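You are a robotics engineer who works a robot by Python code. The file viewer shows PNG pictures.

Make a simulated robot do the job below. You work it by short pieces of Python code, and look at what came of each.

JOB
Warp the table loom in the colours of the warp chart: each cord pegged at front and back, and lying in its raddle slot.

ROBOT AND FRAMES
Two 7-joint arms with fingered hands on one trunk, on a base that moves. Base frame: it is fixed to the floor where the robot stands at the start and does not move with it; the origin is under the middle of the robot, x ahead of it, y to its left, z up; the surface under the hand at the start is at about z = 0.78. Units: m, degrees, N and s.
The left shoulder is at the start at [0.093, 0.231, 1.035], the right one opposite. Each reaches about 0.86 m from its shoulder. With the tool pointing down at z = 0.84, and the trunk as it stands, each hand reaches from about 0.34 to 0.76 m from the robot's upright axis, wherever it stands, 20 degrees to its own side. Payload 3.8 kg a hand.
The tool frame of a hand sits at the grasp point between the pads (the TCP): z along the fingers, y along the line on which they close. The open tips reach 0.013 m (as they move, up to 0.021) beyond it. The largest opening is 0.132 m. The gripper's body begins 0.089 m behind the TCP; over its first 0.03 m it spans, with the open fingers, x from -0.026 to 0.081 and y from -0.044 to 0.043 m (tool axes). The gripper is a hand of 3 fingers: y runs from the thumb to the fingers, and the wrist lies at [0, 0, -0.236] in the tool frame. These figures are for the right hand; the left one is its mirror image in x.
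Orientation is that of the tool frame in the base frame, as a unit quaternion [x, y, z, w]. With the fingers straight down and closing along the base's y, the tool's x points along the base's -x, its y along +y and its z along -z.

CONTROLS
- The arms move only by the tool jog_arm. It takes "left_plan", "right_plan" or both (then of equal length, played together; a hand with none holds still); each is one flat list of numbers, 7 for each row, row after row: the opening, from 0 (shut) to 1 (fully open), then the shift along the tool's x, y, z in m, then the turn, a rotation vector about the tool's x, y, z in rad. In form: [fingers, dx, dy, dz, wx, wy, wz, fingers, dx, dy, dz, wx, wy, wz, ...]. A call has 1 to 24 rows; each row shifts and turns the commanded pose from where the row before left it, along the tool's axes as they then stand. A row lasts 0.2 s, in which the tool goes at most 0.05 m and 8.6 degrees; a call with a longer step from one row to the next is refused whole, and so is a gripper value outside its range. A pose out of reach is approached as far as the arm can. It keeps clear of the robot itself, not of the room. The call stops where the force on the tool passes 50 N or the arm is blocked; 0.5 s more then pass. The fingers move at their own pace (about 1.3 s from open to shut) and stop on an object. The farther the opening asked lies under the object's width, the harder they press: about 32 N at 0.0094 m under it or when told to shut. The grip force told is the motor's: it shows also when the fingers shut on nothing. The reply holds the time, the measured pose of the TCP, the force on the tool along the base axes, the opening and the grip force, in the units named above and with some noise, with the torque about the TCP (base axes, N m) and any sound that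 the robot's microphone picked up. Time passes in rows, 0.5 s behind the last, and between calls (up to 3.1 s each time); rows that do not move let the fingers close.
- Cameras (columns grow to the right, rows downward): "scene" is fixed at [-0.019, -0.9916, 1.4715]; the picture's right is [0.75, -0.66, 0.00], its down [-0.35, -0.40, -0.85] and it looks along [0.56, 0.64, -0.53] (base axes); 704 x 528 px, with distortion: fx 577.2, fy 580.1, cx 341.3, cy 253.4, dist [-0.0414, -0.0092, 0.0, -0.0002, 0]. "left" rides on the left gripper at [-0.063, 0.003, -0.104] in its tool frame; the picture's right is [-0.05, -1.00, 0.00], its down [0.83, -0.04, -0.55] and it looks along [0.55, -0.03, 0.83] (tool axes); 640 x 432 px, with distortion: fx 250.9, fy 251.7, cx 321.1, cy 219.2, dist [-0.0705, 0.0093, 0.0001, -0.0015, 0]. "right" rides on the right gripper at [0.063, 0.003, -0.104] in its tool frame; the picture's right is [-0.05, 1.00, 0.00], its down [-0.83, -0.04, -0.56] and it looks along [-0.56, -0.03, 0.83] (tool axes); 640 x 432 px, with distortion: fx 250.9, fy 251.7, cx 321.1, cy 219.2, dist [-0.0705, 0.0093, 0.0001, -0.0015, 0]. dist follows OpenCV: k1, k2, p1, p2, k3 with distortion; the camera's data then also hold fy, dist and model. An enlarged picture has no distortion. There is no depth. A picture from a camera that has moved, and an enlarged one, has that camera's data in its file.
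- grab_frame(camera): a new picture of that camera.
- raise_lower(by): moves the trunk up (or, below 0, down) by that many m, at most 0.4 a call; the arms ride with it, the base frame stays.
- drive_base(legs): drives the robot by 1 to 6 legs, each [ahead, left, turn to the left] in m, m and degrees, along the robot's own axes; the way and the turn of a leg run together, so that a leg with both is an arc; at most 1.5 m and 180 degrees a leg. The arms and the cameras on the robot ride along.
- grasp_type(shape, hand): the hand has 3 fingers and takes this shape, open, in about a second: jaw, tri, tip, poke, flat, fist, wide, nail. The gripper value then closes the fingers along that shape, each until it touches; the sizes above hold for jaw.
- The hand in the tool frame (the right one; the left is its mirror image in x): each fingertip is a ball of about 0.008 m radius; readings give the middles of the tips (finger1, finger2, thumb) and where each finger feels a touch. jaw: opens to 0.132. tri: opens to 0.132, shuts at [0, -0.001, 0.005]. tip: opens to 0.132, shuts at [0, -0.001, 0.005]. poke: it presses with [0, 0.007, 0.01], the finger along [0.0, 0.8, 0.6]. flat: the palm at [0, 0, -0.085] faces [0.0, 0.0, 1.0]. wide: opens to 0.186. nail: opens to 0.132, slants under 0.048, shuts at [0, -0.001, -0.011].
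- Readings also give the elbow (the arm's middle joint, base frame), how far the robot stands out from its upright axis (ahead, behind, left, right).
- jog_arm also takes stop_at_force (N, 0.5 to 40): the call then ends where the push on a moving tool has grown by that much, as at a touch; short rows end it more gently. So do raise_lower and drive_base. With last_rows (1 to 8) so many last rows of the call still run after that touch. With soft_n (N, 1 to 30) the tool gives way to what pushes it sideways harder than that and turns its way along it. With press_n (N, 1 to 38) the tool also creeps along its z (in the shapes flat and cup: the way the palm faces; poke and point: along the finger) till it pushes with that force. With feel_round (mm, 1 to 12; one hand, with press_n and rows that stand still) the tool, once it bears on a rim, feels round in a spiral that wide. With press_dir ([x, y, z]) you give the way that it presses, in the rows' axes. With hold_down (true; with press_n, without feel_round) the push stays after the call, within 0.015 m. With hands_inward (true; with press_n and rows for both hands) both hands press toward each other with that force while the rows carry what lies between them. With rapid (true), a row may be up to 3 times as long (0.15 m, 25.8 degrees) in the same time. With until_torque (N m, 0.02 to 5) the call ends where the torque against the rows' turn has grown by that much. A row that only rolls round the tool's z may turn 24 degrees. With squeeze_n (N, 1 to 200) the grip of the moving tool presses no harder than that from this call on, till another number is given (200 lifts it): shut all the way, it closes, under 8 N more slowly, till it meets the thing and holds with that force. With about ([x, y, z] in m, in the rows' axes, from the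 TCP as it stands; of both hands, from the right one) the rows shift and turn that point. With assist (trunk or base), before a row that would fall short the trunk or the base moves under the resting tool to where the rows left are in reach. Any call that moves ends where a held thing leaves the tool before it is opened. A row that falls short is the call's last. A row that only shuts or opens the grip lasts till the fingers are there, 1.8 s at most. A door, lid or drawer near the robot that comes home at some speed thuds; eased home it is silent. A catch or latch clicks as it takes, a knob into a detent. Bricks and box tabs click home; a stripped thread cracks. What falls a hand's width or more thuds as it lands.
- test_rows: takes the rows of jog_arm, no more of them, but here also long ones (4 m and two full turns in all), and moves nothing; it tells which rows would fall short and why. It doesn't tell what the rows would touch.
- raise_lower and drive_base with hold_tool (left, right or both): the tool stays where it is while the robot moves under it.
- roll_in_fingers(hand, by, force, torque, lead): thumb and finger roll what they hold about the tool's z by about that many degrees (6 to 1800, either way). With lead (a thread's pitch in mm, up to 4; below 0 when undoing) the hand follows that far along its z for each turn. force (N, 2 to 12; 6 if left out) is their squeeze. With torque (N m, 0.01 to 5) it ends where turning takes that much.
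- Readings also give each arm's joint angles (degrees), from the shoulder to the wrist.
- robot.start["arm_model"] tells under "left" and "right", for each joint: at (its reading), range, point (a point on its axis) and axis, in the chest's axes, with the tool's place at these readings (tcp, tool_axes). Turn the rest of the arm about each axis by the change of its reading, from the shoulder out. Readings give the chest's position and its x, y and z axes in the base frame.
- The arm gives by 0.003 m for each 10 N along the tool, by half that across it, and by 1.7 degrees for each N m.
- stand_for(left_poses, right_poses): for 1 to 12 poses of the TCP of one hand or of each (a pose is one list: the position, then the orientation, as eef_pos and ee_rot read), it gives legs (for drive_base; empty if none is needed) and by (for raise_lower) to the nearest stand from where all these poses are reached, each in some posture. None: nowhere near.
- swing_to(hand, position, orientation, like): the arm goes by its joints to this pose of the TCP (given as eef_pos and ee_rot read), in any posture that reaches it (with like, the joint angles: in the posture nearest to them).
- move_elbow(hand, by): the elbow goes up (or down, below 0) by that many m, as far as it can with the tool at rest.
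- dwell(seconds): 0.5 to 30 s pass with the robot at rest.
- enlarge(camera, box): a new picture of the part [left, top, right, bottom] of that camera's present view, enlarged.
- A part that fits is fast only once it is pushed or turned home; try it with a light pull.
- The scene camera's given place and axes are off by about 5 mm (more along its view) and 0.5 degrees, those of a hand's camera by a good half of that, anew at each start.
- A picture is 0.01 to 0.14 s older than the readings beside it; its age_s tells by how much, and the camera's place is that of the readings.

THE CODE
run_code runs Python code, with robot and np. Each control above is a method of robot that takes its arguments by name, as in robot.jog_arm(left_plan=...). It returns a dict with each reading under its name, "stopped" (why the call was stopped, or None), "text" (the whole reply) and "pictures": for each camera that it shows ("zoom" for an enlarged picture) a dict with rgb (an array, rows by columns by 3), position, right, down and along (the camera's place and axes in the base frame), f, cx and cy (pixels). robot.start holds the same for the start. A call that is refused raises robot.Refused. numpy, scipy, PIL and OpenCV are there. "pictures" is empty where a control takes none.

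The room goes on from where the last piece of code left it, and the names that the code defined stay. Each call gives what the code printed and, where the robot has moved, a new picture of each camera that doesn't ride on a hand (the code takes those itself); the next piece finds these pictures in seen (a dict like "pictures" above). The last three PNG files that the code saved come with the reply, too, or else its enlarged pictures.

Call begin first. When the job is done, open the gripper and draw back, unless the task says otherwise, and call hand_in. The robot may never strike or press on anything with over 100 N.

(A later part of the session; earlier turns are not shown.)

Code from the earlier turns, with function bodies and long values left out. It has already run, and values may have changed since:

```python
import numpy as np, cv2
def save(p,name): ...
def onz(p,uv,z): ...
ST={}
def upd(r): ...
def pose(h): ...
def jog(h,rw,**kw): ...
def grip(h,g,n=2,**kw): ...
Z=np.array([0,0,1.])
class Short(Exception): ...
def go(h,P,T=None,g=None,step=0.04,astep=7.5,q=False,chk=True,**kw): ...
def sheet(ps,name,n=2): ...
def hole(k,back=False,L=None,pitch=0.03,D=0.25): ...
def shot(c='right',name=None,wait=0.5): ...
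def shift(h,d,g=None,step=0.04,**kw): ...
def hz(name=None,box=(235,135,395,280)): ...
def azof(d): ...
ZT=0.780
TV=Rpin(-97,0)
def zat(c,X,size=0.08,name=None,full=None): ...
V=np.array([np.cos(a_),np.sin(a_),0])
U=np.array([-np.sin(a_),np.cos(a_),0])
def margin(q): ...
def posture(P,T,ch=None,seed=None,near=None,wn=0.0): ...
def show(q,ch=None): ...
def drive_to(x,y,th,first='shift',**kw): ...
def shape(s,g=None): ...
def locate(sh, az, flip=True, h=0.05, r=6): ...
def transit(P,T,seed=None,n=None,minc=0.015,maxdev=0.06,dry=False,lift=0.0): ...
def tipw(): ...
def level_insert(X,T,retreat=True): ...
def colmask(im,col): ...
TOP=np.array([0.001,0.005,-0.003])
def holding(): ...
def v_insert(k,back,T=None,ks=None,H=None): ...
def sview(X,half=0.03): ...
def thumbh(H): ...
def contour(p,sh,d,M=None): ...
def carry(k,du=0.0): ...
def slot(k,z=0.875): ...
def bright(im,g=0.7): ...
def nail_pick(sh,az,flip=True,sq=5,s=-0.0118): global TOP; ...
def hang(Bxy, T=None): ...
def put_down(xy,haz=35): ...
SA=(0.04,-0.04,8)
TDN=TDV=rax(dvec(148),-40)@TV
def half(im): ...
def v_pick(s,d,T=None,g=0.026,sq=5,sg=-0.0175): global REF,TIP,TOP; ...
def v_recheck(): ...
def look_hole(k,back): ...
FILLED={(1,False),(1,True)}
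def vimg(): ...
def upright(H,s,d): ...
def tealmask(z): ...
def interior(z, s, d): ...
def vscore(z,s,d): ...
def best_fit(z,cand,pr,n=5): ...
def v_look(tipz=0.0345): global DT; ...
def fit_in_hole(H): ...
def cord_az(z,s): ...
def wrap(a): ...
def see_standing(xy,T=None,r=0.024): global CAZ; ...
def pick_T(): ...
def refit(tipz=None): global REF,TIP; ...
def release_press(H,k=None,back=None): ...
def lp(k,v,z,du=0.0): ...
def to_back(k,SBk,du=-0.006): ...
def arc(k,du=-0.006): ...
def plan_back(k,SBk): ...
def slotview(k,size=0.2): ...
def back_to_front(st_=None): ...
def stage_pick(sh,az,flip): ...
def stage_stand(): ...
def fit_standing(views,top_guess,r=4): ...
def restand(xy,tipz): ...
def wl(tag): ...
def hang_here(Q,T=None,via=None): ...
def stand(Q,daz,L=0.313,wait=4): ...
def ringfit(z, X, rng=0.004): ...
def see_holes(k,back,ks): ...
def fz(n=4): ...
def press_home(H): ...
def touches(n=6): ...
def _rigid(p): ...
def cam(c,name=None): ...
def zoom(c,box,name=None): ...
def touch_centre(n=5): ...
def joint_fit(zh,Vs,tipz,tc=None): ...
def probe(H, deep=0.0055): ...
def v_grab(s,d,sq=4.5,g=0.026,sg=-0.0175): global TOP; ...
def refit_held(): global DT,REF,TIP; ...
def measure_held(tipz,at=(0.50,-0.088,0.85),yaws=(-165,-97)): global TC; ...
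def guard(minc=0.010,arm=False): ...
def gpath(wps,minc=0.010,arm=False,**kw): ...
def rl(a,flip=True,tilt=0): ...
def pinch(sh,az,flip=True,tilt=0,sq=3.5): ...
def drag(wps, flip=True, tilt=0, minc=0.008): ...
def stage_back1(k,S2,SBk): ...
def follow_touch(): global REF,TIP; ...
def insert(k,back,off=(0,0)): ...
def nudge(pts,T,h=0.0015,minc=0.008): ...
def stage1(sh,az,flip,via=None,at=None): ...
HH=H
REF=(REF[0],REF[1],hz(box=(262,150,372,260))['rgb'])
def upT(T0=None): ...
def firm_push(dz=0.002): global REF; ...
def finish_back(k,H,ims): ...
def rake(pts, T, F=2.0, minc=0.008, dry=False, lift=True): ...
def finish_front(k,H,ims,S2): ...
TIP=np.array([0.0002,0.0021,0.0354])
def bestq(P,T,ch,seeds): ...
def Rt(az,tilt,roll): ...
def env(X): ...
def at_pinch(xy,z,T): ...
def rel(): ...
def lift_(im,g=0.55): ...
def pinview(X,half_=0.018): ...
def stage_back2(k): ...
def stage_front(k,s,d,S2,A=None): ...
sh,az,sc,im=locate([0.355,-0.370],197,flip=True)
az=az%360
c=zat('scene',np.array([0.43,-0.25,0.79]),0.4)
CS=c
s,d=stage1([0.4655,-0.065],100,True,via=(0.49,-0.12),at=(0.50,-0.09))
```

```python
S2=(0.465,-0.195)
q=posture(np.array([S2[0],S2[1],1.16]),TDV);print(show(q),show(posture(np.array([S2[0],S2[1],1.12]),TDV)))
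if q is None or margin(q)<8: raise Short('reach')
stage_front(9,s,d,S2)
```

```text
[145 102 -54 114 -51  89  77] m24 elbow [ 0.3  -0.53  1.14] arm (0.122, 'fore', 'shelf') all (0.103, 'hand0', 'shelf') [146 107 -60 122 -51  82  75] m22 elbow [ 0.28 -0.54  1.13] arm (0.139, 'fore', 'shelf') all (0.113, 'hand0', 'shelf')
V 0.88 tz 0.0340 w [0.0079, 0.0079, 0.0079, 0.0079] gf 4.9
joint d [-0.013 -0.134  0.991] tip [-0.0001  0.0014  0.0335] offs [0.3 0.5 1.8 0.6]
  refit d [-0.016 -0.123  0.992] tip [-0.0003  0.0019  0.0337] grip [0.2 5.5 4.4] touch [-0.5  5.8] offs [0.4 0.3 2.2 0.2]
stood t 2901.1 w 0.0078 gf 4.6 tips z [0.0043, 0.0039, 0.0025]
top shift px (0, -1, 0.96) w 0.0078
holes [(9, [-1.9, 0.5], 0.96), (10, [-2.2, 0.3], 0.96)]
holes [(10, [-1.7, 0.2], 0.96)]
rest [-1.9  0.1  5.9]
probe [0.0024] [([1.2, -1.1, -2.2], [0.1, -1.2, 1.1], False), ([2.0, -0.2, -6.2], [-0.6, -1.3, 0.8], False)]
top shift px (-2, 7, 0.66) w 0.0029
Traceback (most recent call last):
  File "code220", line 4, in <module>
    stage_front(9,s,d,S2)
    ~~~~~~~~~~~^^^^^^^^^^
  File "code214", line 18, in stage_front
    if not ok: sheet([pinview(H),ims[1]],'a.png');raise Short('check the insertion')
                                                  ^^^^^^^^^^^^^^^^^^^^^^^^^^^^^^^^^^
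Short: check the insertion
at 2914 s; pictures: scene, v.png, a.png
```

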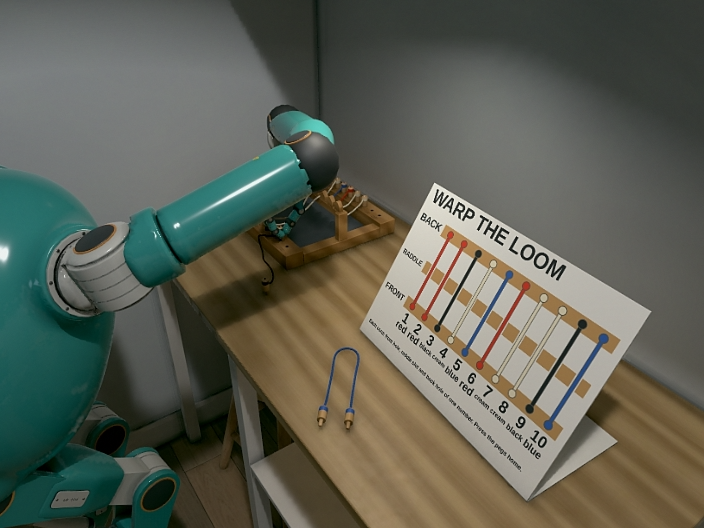

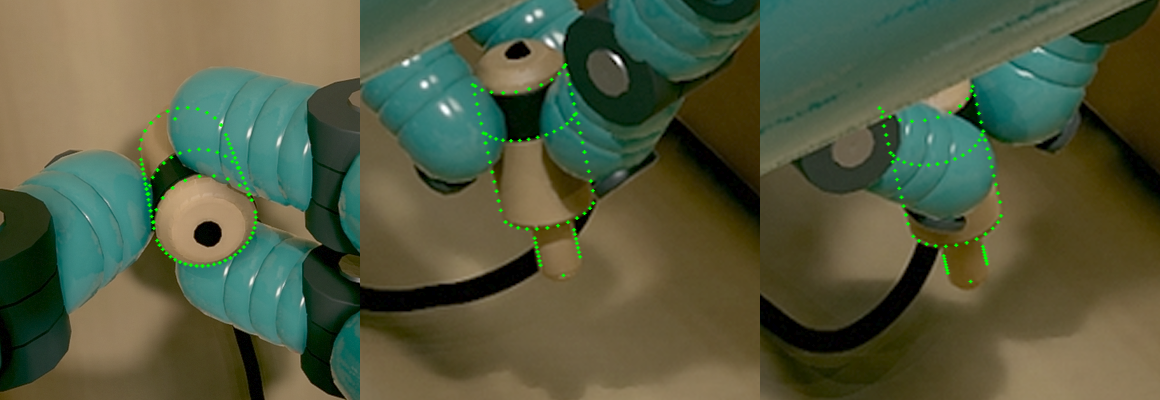

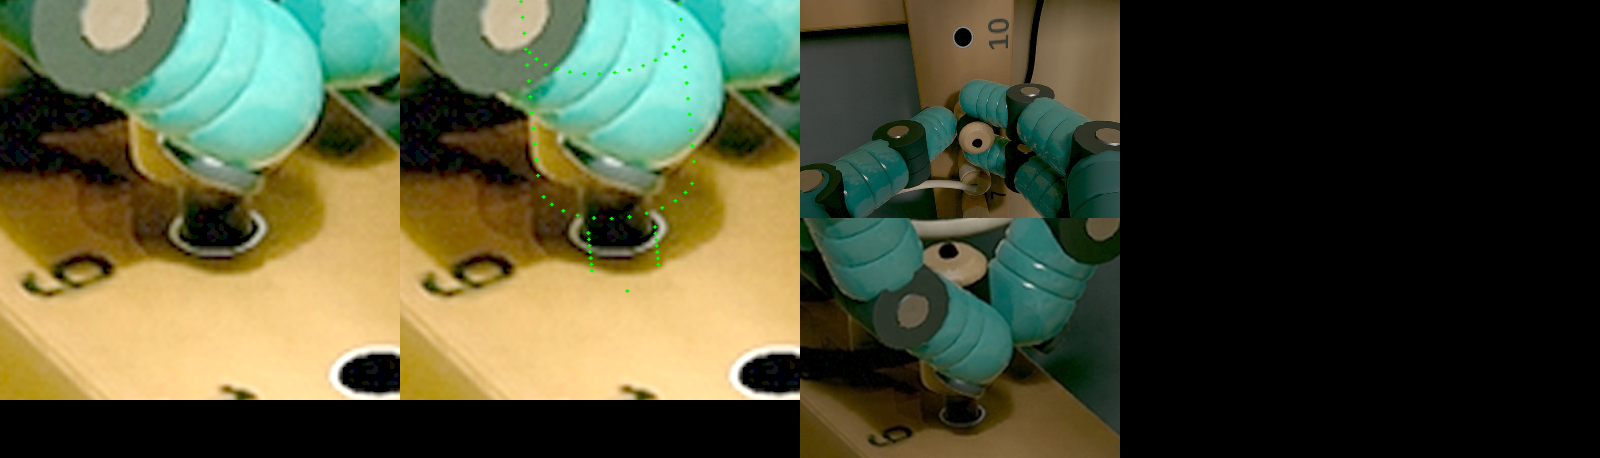

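```python
fz(3);print(ST['right_fingertips'],ST['right_touch'],ST['right_width'],ST['right_grip_force'],ST['right_contact_force'])
sheet([bright(vimg()['rgb']),bright(REF[2])],'a.png')
```

```text
[[0.0117, 0.0088, 0.0058], [-0.0124, 0.0087, 0.0055], [0.0, -0.0087, 0.0038]] [[0.0069, 0.0067, 0.0053], [-0.0068, 0.0068, 0.0055], [0.0, -0.0007, 0.0051]] 0.0018 1.9 [-0.8, 0.6, 1.1]
at 2915 s; pictures: scene, a.png
```

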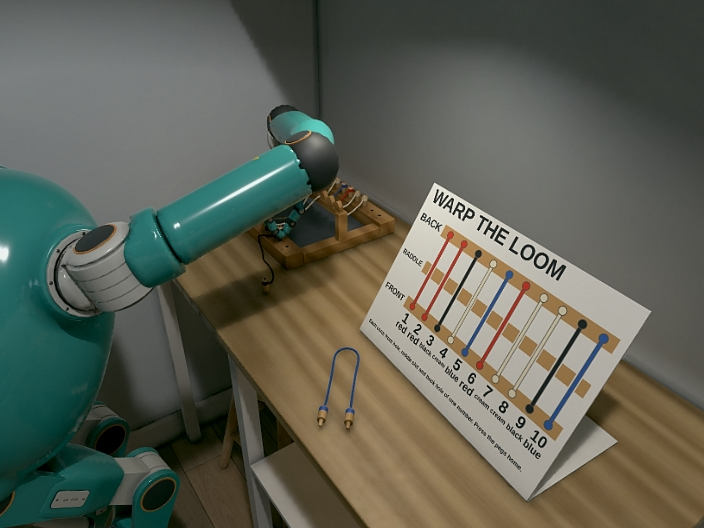

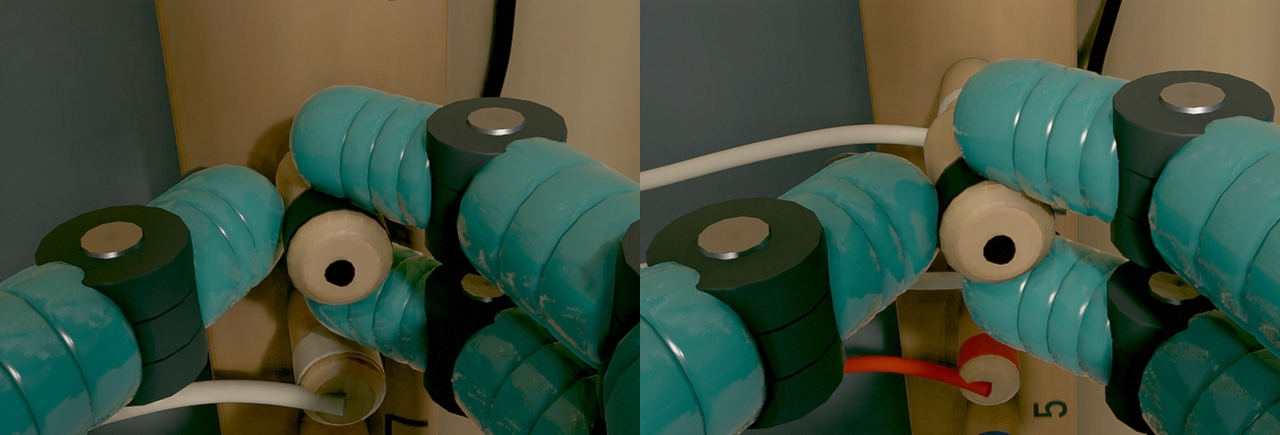

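```python
def tt(tag): print(tag,ST['right_fingertips'],ST['right_touch'],ST['right_width'],ST['right_grip_force'],ST['right_contact_force'])
p,R=pose('right');dn=R.T@-Z
jog('right',[[0.052,0,-0.0017,0,0,0,0],[0.052,0,0,0,0,0,0]],squeeze_n=4.5);tt('eased')
a=bright(vimg()['rgb'])
jog('right',[[0.052,*(dn*0.0005),0,0,0]]*5,stop_at_force=4);fz(3);tt('down')
sheet([half(a),half(bright(vimg()['rgb'])),pinview(HH,0.022)],'a.png',3)
```

```text
eased [[0.0118, 0.012, 0.0043], [-0.0124, 0.0114, 0.005], [0.0001, -0.0118, 0.0044]] [[0.0057, 0.009, 0.0046], [-0.0057, 0.0106, 0.0048], None] 0.0075 0.2 [0.1, 0.7, -0.4]
down [[0.0118, 0.012, 0.0043], [-0.0119, 0.0118, 0.005], [0.0001, -0.0118, 0.0044]] [[0.0059, 0.008, 0.0047], [-0.0055, 0.0084, 0.0049], None] 0.0074 0.0 [-0.1, 0.6, 0.3]
at 2918 s; pictures: scene
```

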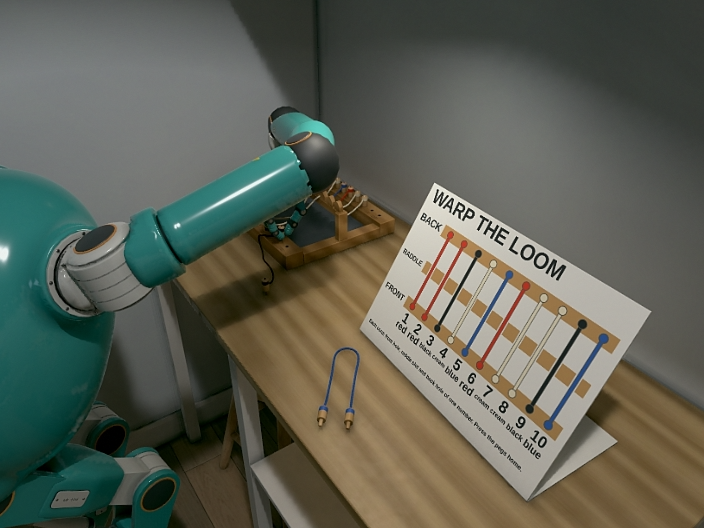

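```python
fz(4);tt('now');sheet([bright(vimg()['rgb']),pinview(HH,0.022)],'a.png')
```

```text
now [[0.0118, 0.012, 0.0043], [-0.0119, 0.0118, 0.005], [0.0001, -0.0118, 0.0044]] [[0.006, 0.0088, 0.0043], [-0.0058, 0.0086, 0.0054], None] 0.0073 0.1 [-0.6, 0.2, -0.2]
at 2919 s; pictures: scene, a.png
```

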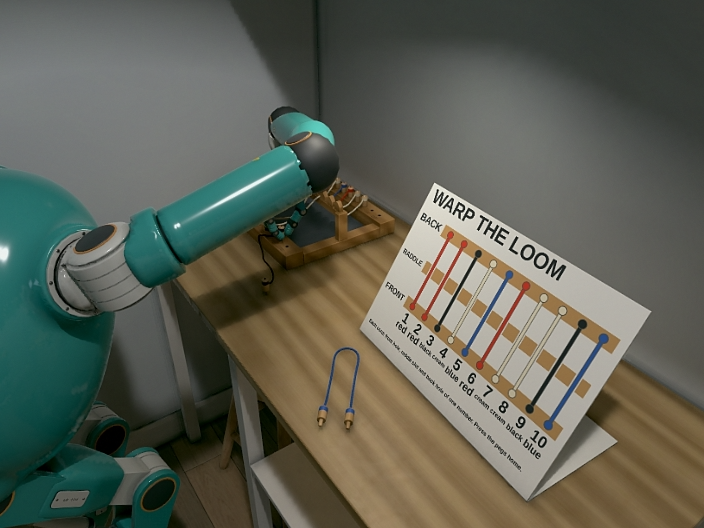

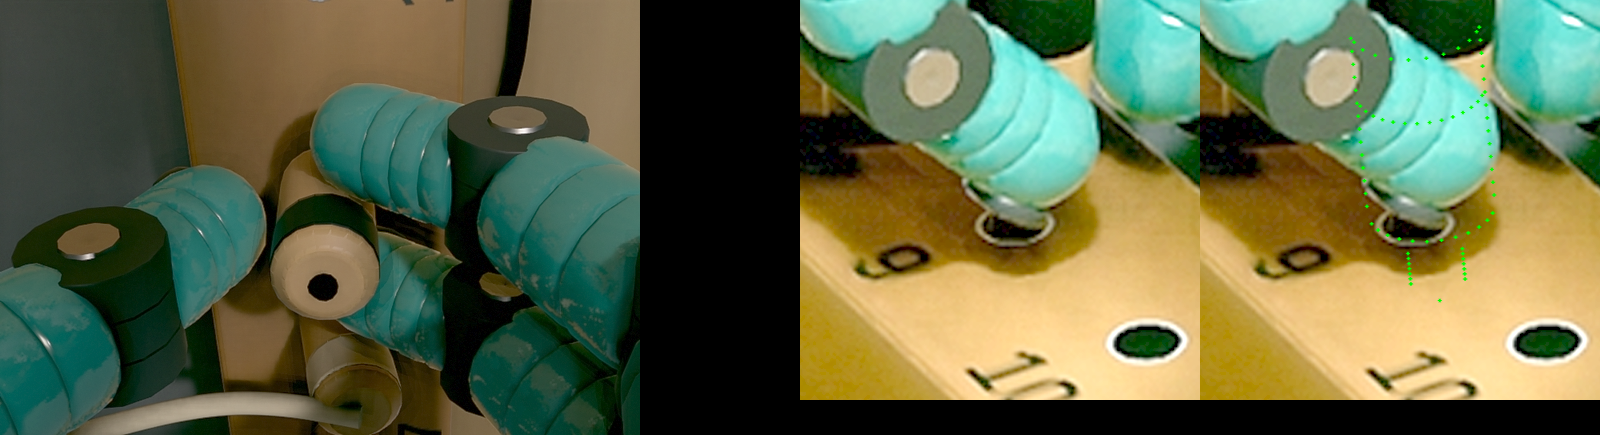

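```python
jog('right',[[0.08,0,0,0,0,0,0]]*2);tt('opened')
grip('right',0.036,squeeze_n=7);tt('regrip')
shift('right',[0,0,-0.0025],step=0.001,stop_at_force=4);fz(2);tt('pushed')
jog('right',[[0.062,0,0,0,0,0,0]]*4);tt('ease');jog('right',[[0.09,0,0,0,0,0,0]]*3);tt('ease2');jog('right',[[0.15,0,0,0,0,0,0]]*3);tt('open')
sheet([bright(vimg()['rgb']),pinview(HH,0.022)],'a.png')
```

```text
opened [[0.0116, 0.0133, 0.0057], [-0.0116, 0.0125, 0.0059], [0.0006, -0.0146, 0.004]] [[0.006, 0.0088, 0.0043], [-0.0058, 0.0086, 0.0054], None] 0.0095 0.0 [0.1, 0.5, 0.1]
regrip [[0.0116, 0.0093, 0.0037], [-0.0126, 0.0088, 0.0036], [0.0001, -0.009, 0.0033]] [[0.0061, 0.0068, 0.0045], [-0.0072, 0.0082, 0.0062], [-0.0002, -0.0022, 0.0032]] 0.0059 6.7 [-0.7, 0.7, 1.2]
pushed [[0.0121, 0.0091, 0.005], [-0.0121, 0.0087, 0.0043], [0.0002, -0.0104, 0.0042]] [[0.0061, 0.0075, 0.005], [-0.0074, 0.0071, 0.0052], [0.0005, -0.0018, 0.0026]] 0.0045 0.6 [-1.0, 0.7, 2.6]
ease [[0.0122, 0.0133, 0.0052], [-0.0129, 0.0131, 0.0055], [-0.0004, -0.0132, 0.0038]] [[0.0058, 0.0086, 0.0059], [-0.0062, 0.0093, 0.0053], None] 0.0085 0.1 [0.0, 0.4, 0.9]
ease2 [[0.0116, 0.0152, 0.0051], [-0.0111, 0.0133, 0.0052], [0.0, -0.0153, 0.0048]] [[0.0058, 0.0086, 0.0059], [-0.0062, 0.0093, 0.0053], None] 0.0116 0.1 [-0.5, -0.1, 0.4]
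open [[0.012, 0.0171, 0.0058], [-0.012, 0.0176, 0.0046], [0.0007, -0.0188, 0.004]] [[0.0058, 0.0086, 0.0059], [-0.0062, 0.0093, 0.0053], None] 0.0191 0.1 [-0.3, 0.3, -0.6]
at 2926 s; pictures: scene, a.png
```

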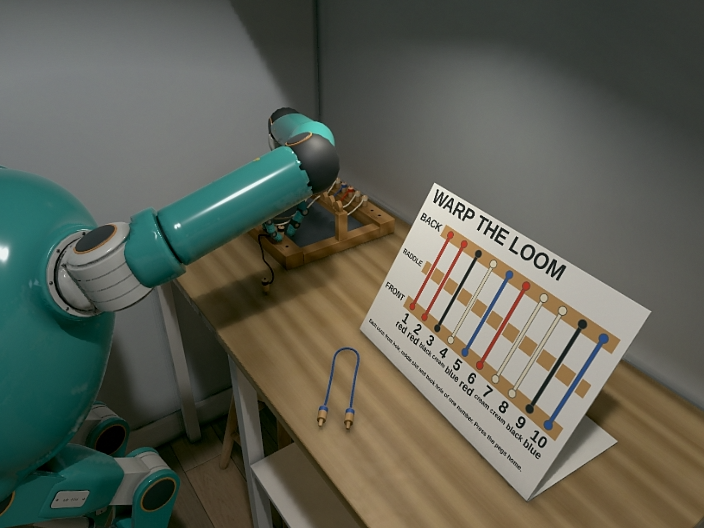

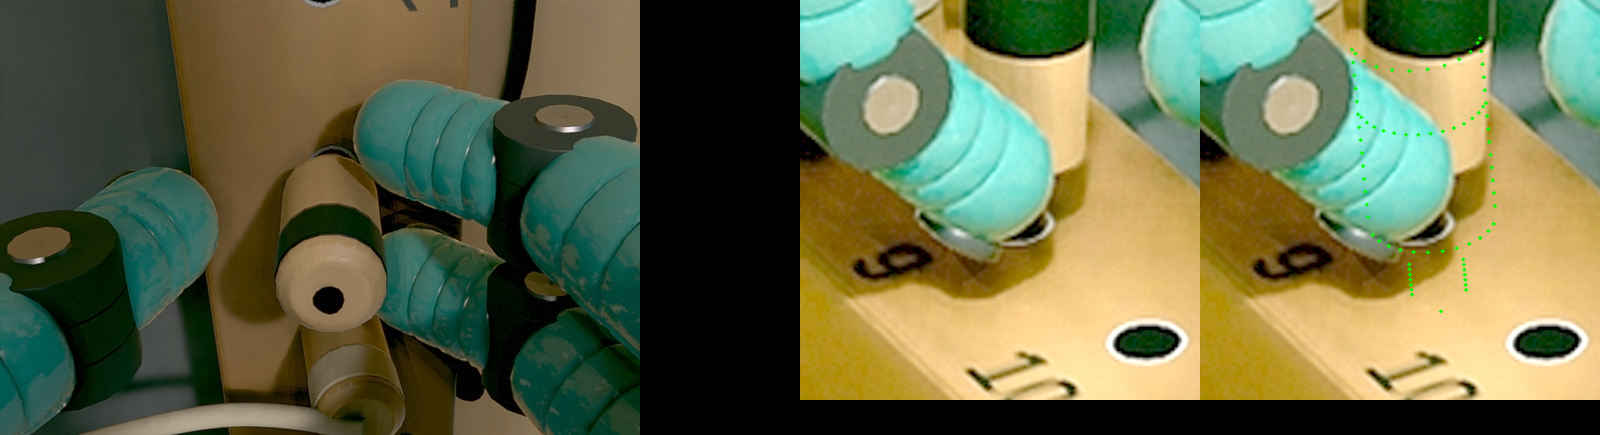

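```python
shift('right',[0,0,0.007],step=0.004)
finish_front(9,HH,IMS,S2)
```

```text
no peg under the thumb 0.0244
Traceback (most recent call last):
  File "code225", line 2, in <module>
    finish_front(9,HH,IMS,S2)
    ~~~~~~~~~~~~^^^^^^^^^^^^^
  File "code188", line 13, in finish_front
    if not ok: raise Short('no snap')
               ^^^^^^^^^^^^^^^^^^^^^^
Short: no snap
at 2937 s; pictures: scene, a.png
```

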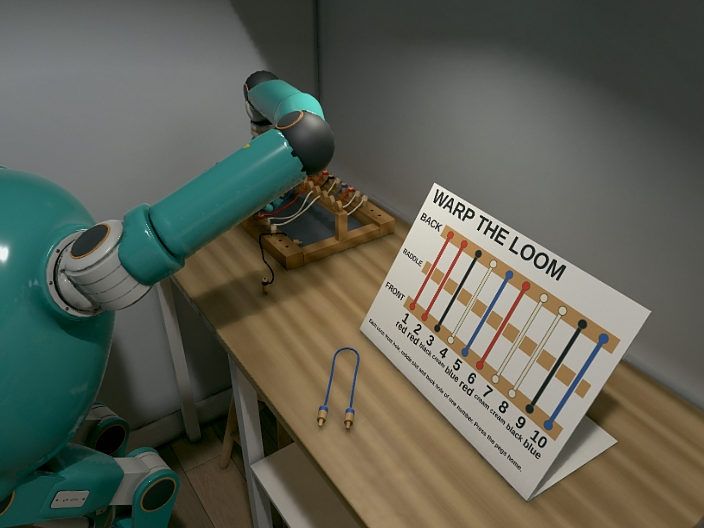

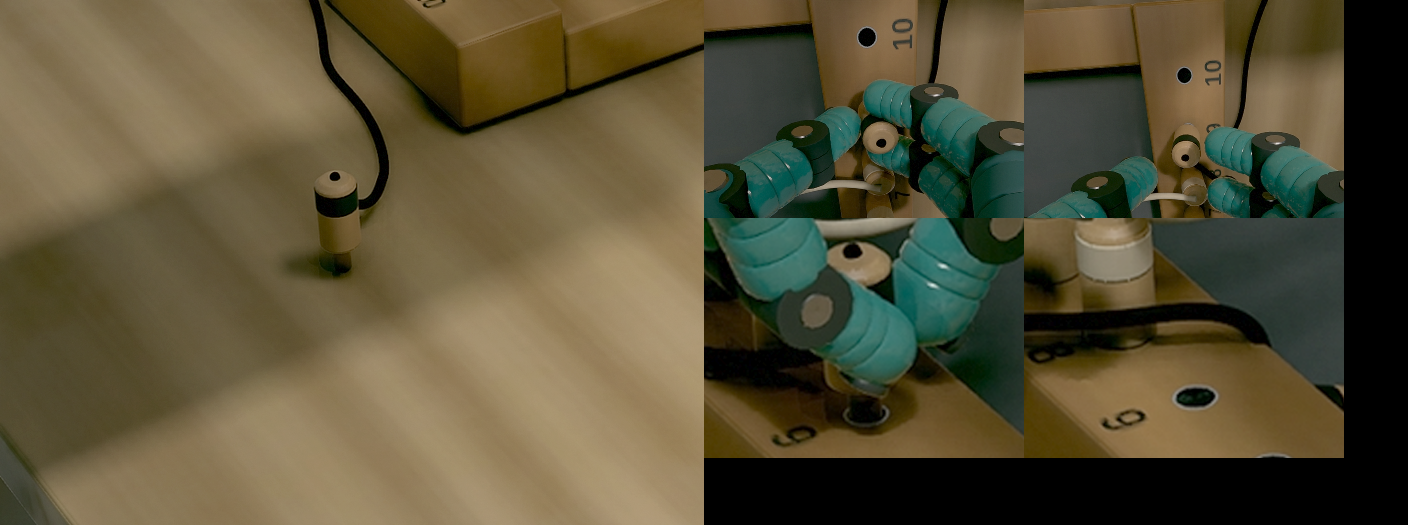

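```python
grip('right',0.7);go('right',hole(9)+Z*0.08-U*0.02+V*0.01,TV,q=True,step=0.02)
A=shot();z=zat('right',hole(9)+V*0.02,0.14,None,A)
sheet([bright(z['rgb']),bright(A['rgb'])],'a.png')
```

```text
at 2940 s; pictures: scene, a.png
```

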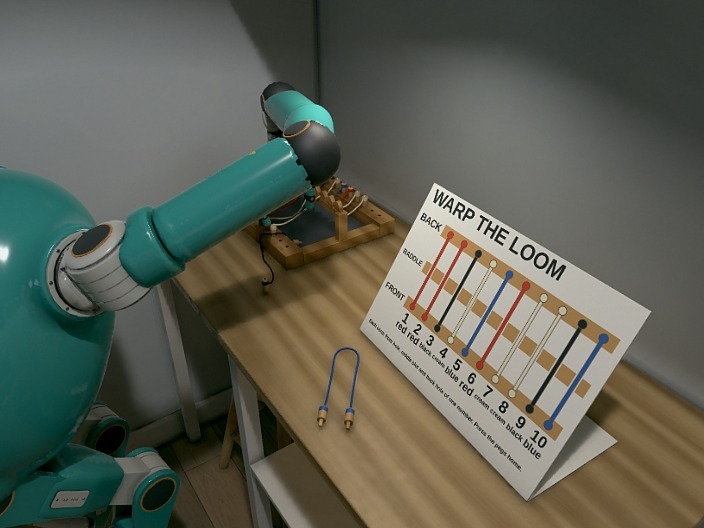

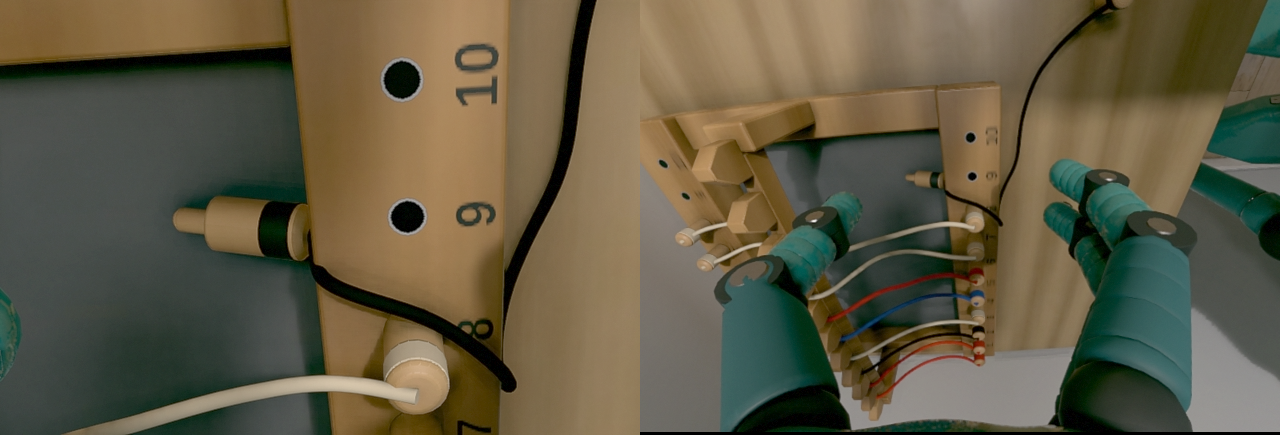

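```python
xy=onz(CS,(341,270),ZT)[:2];print(xy)
for P in ([0.55,-0.11,1.09],[0.535,-0.11,1.175]): print(show(posture(np.array(P),TDV)))
s,d,sc,im=see_standing(xy,r=0.02)
if sc<0.7 or d[2]>-0.995: save(im,'a.png');raise Short('not standing')
save(v_grab(s,d),'v.png')
```

```text
[ 0.4735 -0.1735]
[142  90 -68 114 -65  72  79] m28 elbow [ 0.36 -0.49  1.15] arm (0.094, 'fore', 'shelf') all (0.068, 'hand0', 'shelf')
[147  83 -59 103 -62  86  80] m23 elbow [ 0.38 -0.46  1.17] arm (0.059, 'fore', 'shelf') all (0.042, 'hand0', 'shelf')
standing [ 0.473  -0.1729  0.792 ] [-0.003  0.008 -1.   ] 0.98 cord az 32.0
V 0.99 tz 0.0338 w [0.0079, 0.0079, 0.0085, 0.0078] gf 4.7
joint d [-0.059 -0.048  0.997] tip [-0.0013  0.002   0.0333] offs [ 0.9 -0.3  1.2  1. ]
  refit d [-0.068 -0.042  0.997] tip [-0.0016  0.0023  0.0334] grip [0.4 3.5 4. ] touch [0.3 3.9] offs [ 0.9 -0.3  1.1  0.9]
at 2965 s; pictures: scene, v.png
```

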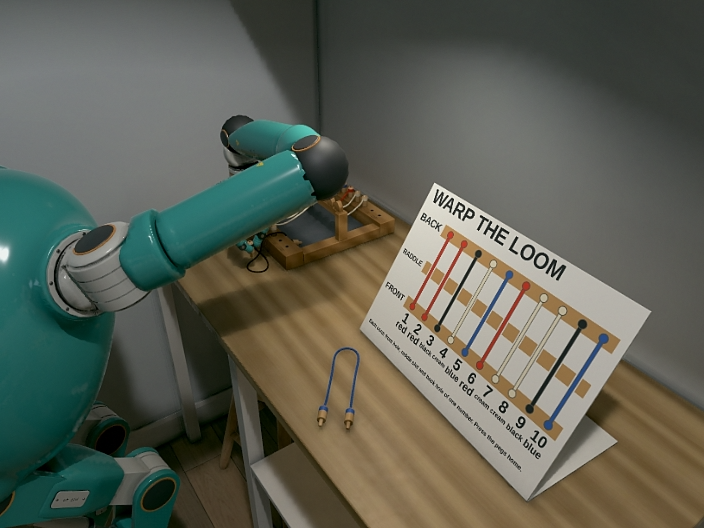

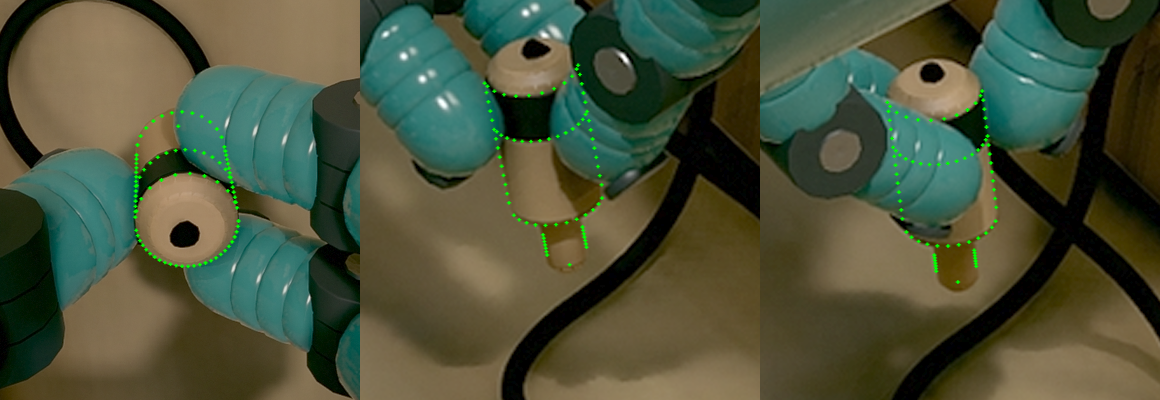

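```python
src='''
def insert(k,back,off=(0,0)):
    X=hole(k,back);T=upT();ks=[j for j in (k+1,k+2) if j<=10 and (j,back) not in FILLED]
    go('right',X-T@TIP+Z*0.035+U*0.006,T,step=0.012,q=True,stop_at_force=6);holding()
    go('right',X-T@TIP+Z*0.02+U*0.006,T,step=0.008,q=True,stop_at_force=6);holding()
    H=see_holes(k,back,[k]+ks[:1])
    if H is None:
        go('right',X-T@TIP+Z*0.028+U*0.010,T,step=0.012,q=True,stop_at_force=6);H=see_holes(k,back,[k]+ks[:1])
    if H is None: save(bright(hz(box=(200,60,440,300))['rgb']),'a.png');raise Short('no hole seen')
    if k+1 in ks:
        for i in range(4):
            t=tipw()-H;g=1.0 if i==0 else 0.7
            shift('right',[-g*t[0],-g*t[1],(0.004-t[2])*(1 if i==0 else 0.5)],step=0.004,stop_at_force=4);holding()
            H1=see_holes(k,back,ks)
            if H1 is None: H=tipw()-Z*0.004;break
            H=H1;t=tipw()-H;print('rest',(t*1000).round(1))
            if np.hypot(t[0],t[1])<0.0006: break
    H=H+np.array([off[0],off[1],0])*1e-3
    dep,f,two=probe(H)
    o,im=v_recheck();b=bright(sview(X+Z*0.008)['rgb'])
    ok=max(abs(o[0]),abs(o[1]))<=4 and dep>0.0032 and two and f[2]<3.3
    globals()['HH']=H
    return H,ok,[im,np.vstack([half(bright(hz(box=(235,100,395,280))['rgb'])),cv2.resize(b[:300],(320,240))])]
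def inspect_(): sheet([bright(vimg()['rgb']),pinview(HH,0.022)],'a.png');tt('state')
'''
exec(src);open('lib39.py','w').write(src)
go('right',[0.52,-0.09,0.93],TV,step=0.02,q=True);transit([0.56,-0.10,1.0],TDV);holding()
gpath([(np.array([0.565,-0.10,1.09])-TDV@TOP,TDV),(np.array([0.55,-0.10,1.14])-TDV@TOP,TDV),(np.array([0.53,-0.11,1.18])-TDV@TOP,TDV),(np.array([0.49,-0.16,1.18])-TDV@TOP,TDV)],minc=0.02,step=0.008);holding()
S2=(0.465,-0.195);stand(S2,azof(hole(9)-np.array([*S2,0])),wait=7)
transit(hole(9)-TV@TIP+Z*0.06+U*0.01,TV);holding()
follow_touch();H,ok,IMS=insert(9,False);print(ok);inspect_()
```

```text
stood t 2995.8 w 0.0079 gf 4.3 tips z [0.0048, 0.0045, 0.0018]
top shift px (1, 0, 0.94) w 0.0079
holes [(9, [-0.5, -1.0], 0.8), (10, [-0.6, -1.2], 0.97)]
holes [(10, [-1.1, -0.9], 0.96)]
rest [-0.   1.2  6.6]
holes [(10, [-0.8, 0.4], 0.96)]
rest [ 0.2 -0.2  4.2]
probe [0.0042] [([-0.7, 0.1, -2.1], [0.2, 0.8, 2.0], False)]
top shift px (-1, 2, 0.93) w 0.0079
False
state [[0.012, 0.0113, 0.0048], [-0.0118, 0.0113, 0.0045], [-0.0001, -0.0104, 0.0027]] [[0.0066, 0.007, 0.0037], [-0.0064, 0.0065, 0.0044], [0.0002, -0.0028, 0.0032]] 0.0079 4.9 [0.1, 0.5, 1.8]
at 3007 s; pictures: scene, a.png
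```

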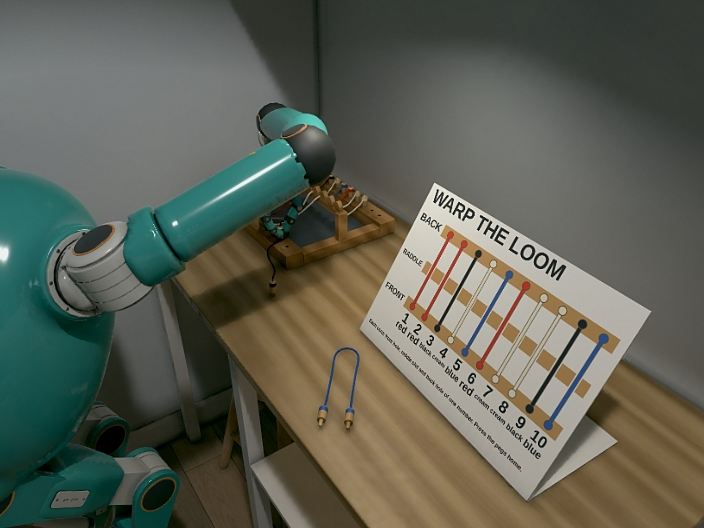

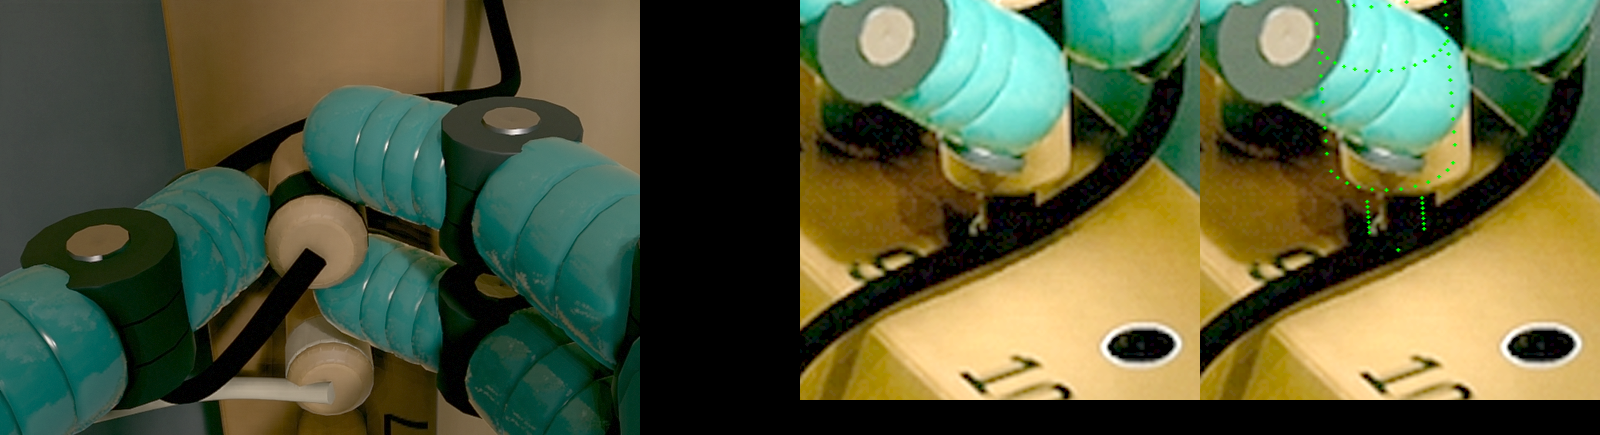

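```python
shift('right',[0,0,0.0035],step=0.002)
shift('right',-U*0.014-V*0.002,step=0.003,stop_at_force=3);shift('right',U*0.014+V*0.002,step=0.003,stop_at_force=3)
upd(robot.dwell(seconds=0.5));print((tipw()-HH)*1000,v_recheck()[0]);inspect_()
```

```text
top shift px (0, 0, 0.93) w 0.0066
[0.6196 0.1108 1.6693] (0, 0, 0.93)
state [[0.0123, 0.01, 0.0045], [-0.0123, 0.0103, 0.0048], [0.0, -0.0101, 0.0029]] [[0.0065, 0.0064, 0.0042], [-0.0072, 0.0072, 0.0049], [-0.0006, -0.0024, 0.0042]] 0.0066 4.2 [0.1, 0.3, -0.6]
at 3011 s; pictures: scene, a.png
```

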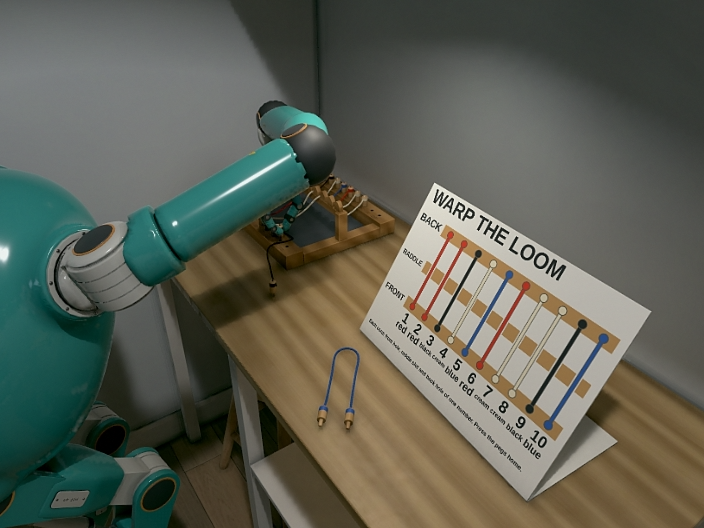

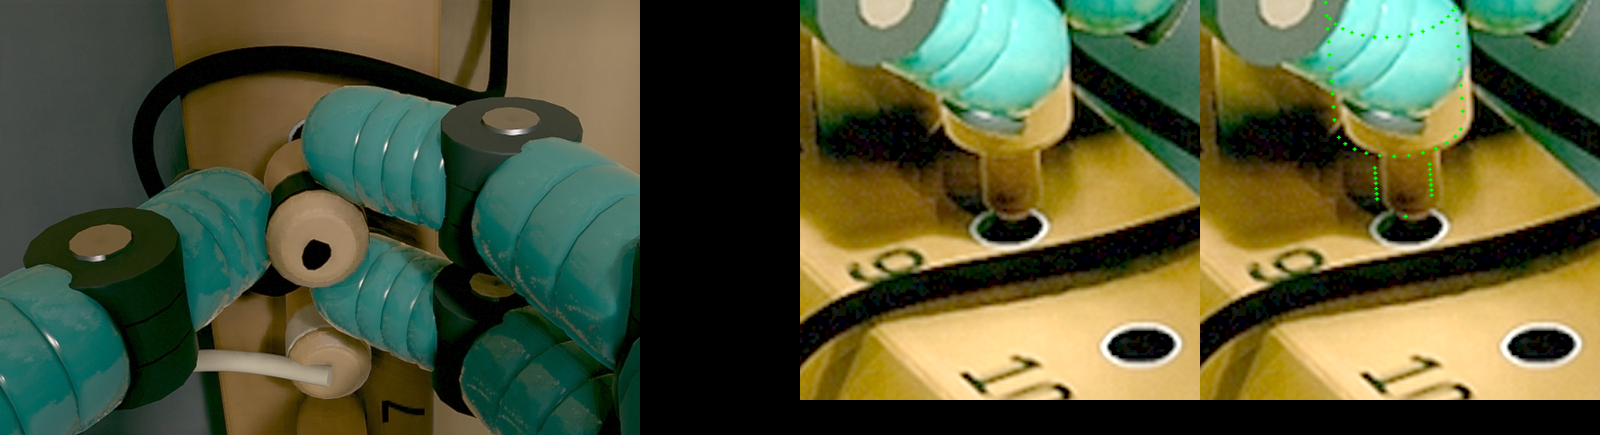

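```python
H=see_holes(9,False,[10]);t=tipw()-H;print('rest',(t*1000).round(1));HH=H
shift('right',[-0.7*t[0],-0.7*t[1],-0.001],step=0.001)
f0=fz(3)
for i in range(2):
    r=shift('right',[0,0,-0.0028],step=0.001,stop_at_force=2.5);f=fz(2)-f0;print(((tipw()-H)*1000).round(1),f,r['stopped'],v_recheck()[0])
inspect_()
```

```text
holes [(10, [-1.3, 0.5], 0.97)]
rest [1.1 0.  1.7]
top shift px (2, 4, 0.93) w 0.0066
[-1.2 -0.3 -2.6] [ 1.  -0.4  1. ] None (2, 4, 0.93)
top shift px (3, 7, 0.91) w 0.0066
[-1.7  0.7 -3.3] [ 0.3 -0.4  0.8] None (3, 7, 0.91)
state [[0.0123, 0.01, 0.0045], [-0.0123, 0.0103, 0.0048], [0.0, -0.0101, 0.0029]] [[0.006, 0.0068, 0.0039], [-0.0065, 0.0067, 0.0045], [0.0001, -0.0029, 0.0045]] 0.0066 4.4 [0.4, -0.1, 2.0]
at 3016 s; pictures: scene, a.png
```

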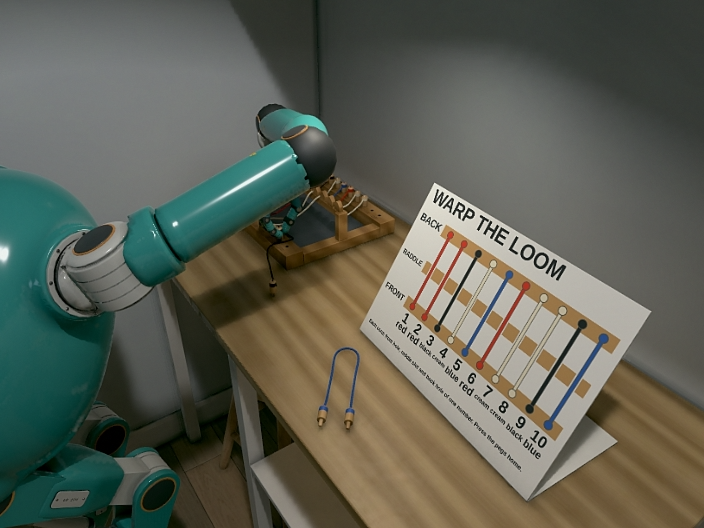

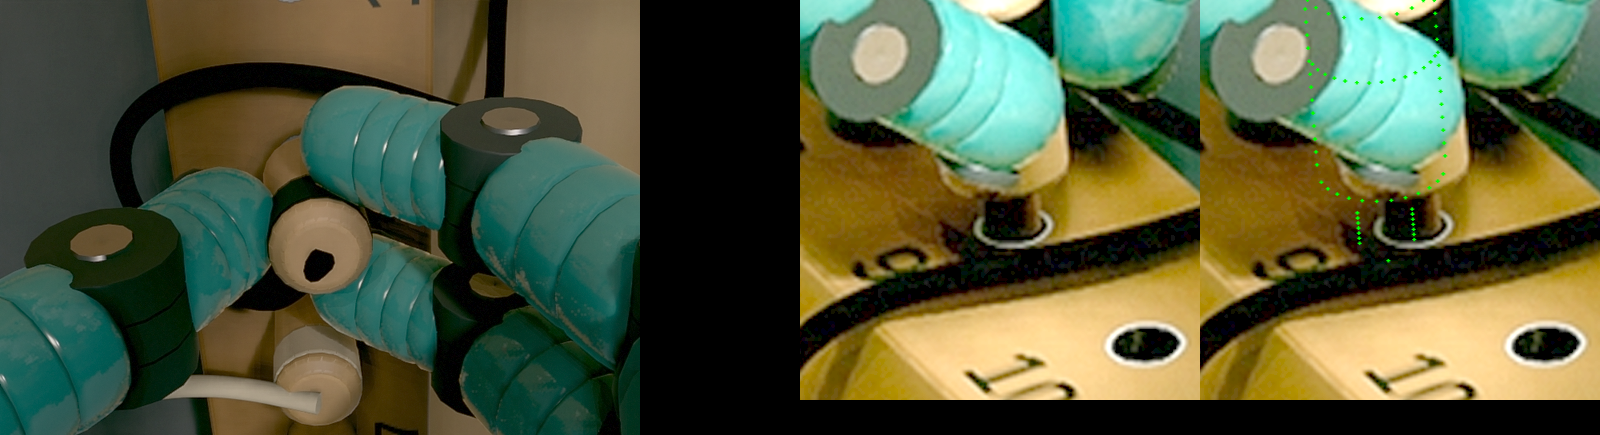

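```python
def centre_grip(k,back,ks):
    global HH
    H=see_holes(k,back,ks);tc=touch_centre();p,R=pose('right');gp=p+R@np.r_[tc,0.0047]
    print('grip point - hole',((gp-H)*1000).round(1));shift('right',(H-gp)*[0.8,0.8,0],step=0.001);HH=H
centre_grip(9,False,[10]);firm_push(0.003);inspect_()
```

```text
holes [(10, [-1.9, 1.5], 0.96)]
grip point - hole [-1.5 -0.2 25.4]
top shift px (1, 4, 0.93) w 0.0058
firm [0.8 0.1 4.2] None (1, 4, 0.93)
state [[0.0122, 0.0093, 0.0044], [-0.0116, 0.0098, 0.0043], [0.0007, -0.0086, 0.003]] [[0.0057, 0.0072, 0.0039], [-0.0078, 0.0069, 0.0046], [0.0, -0.0028, 0.0029]] 0.0058 7.3 [0.8, 0.1, 4.2]
at 3021 s; pictures: scene, a.png
```

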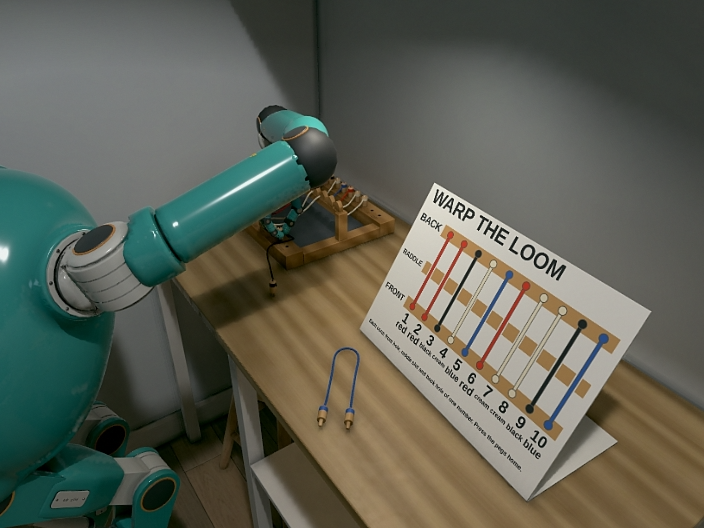

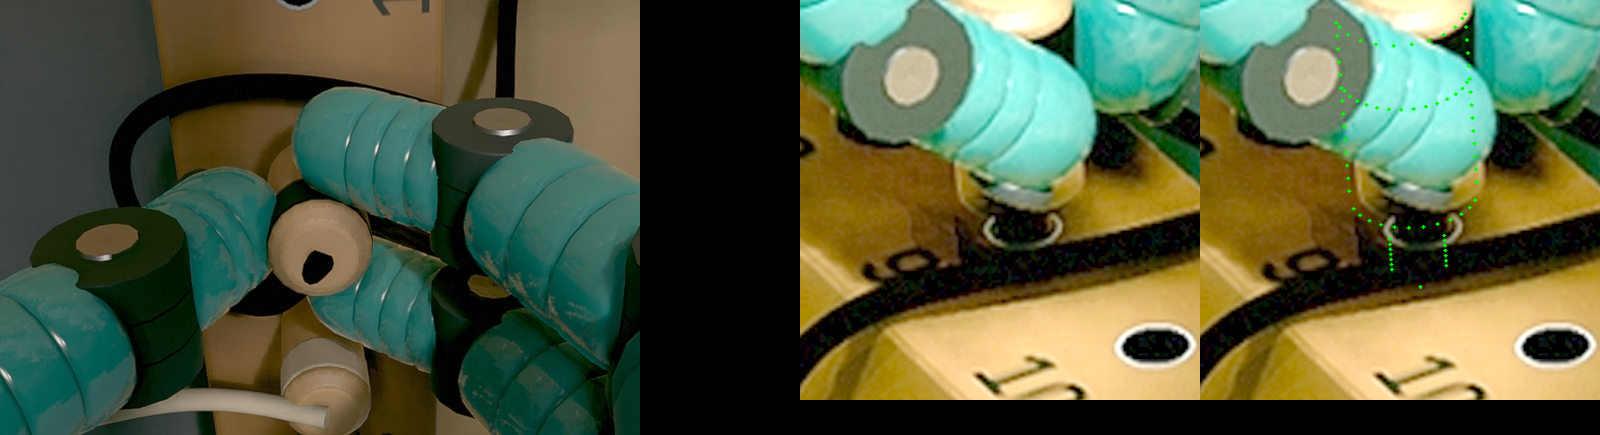

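```python
finish_front(9,HH,IMS,S2)
```

```text
press: touch 0.0316 end 0.0249 ['heard: snap'] [-0.4  0.5 -1.4]
at 3034 s; pictures: scene, a.png
```

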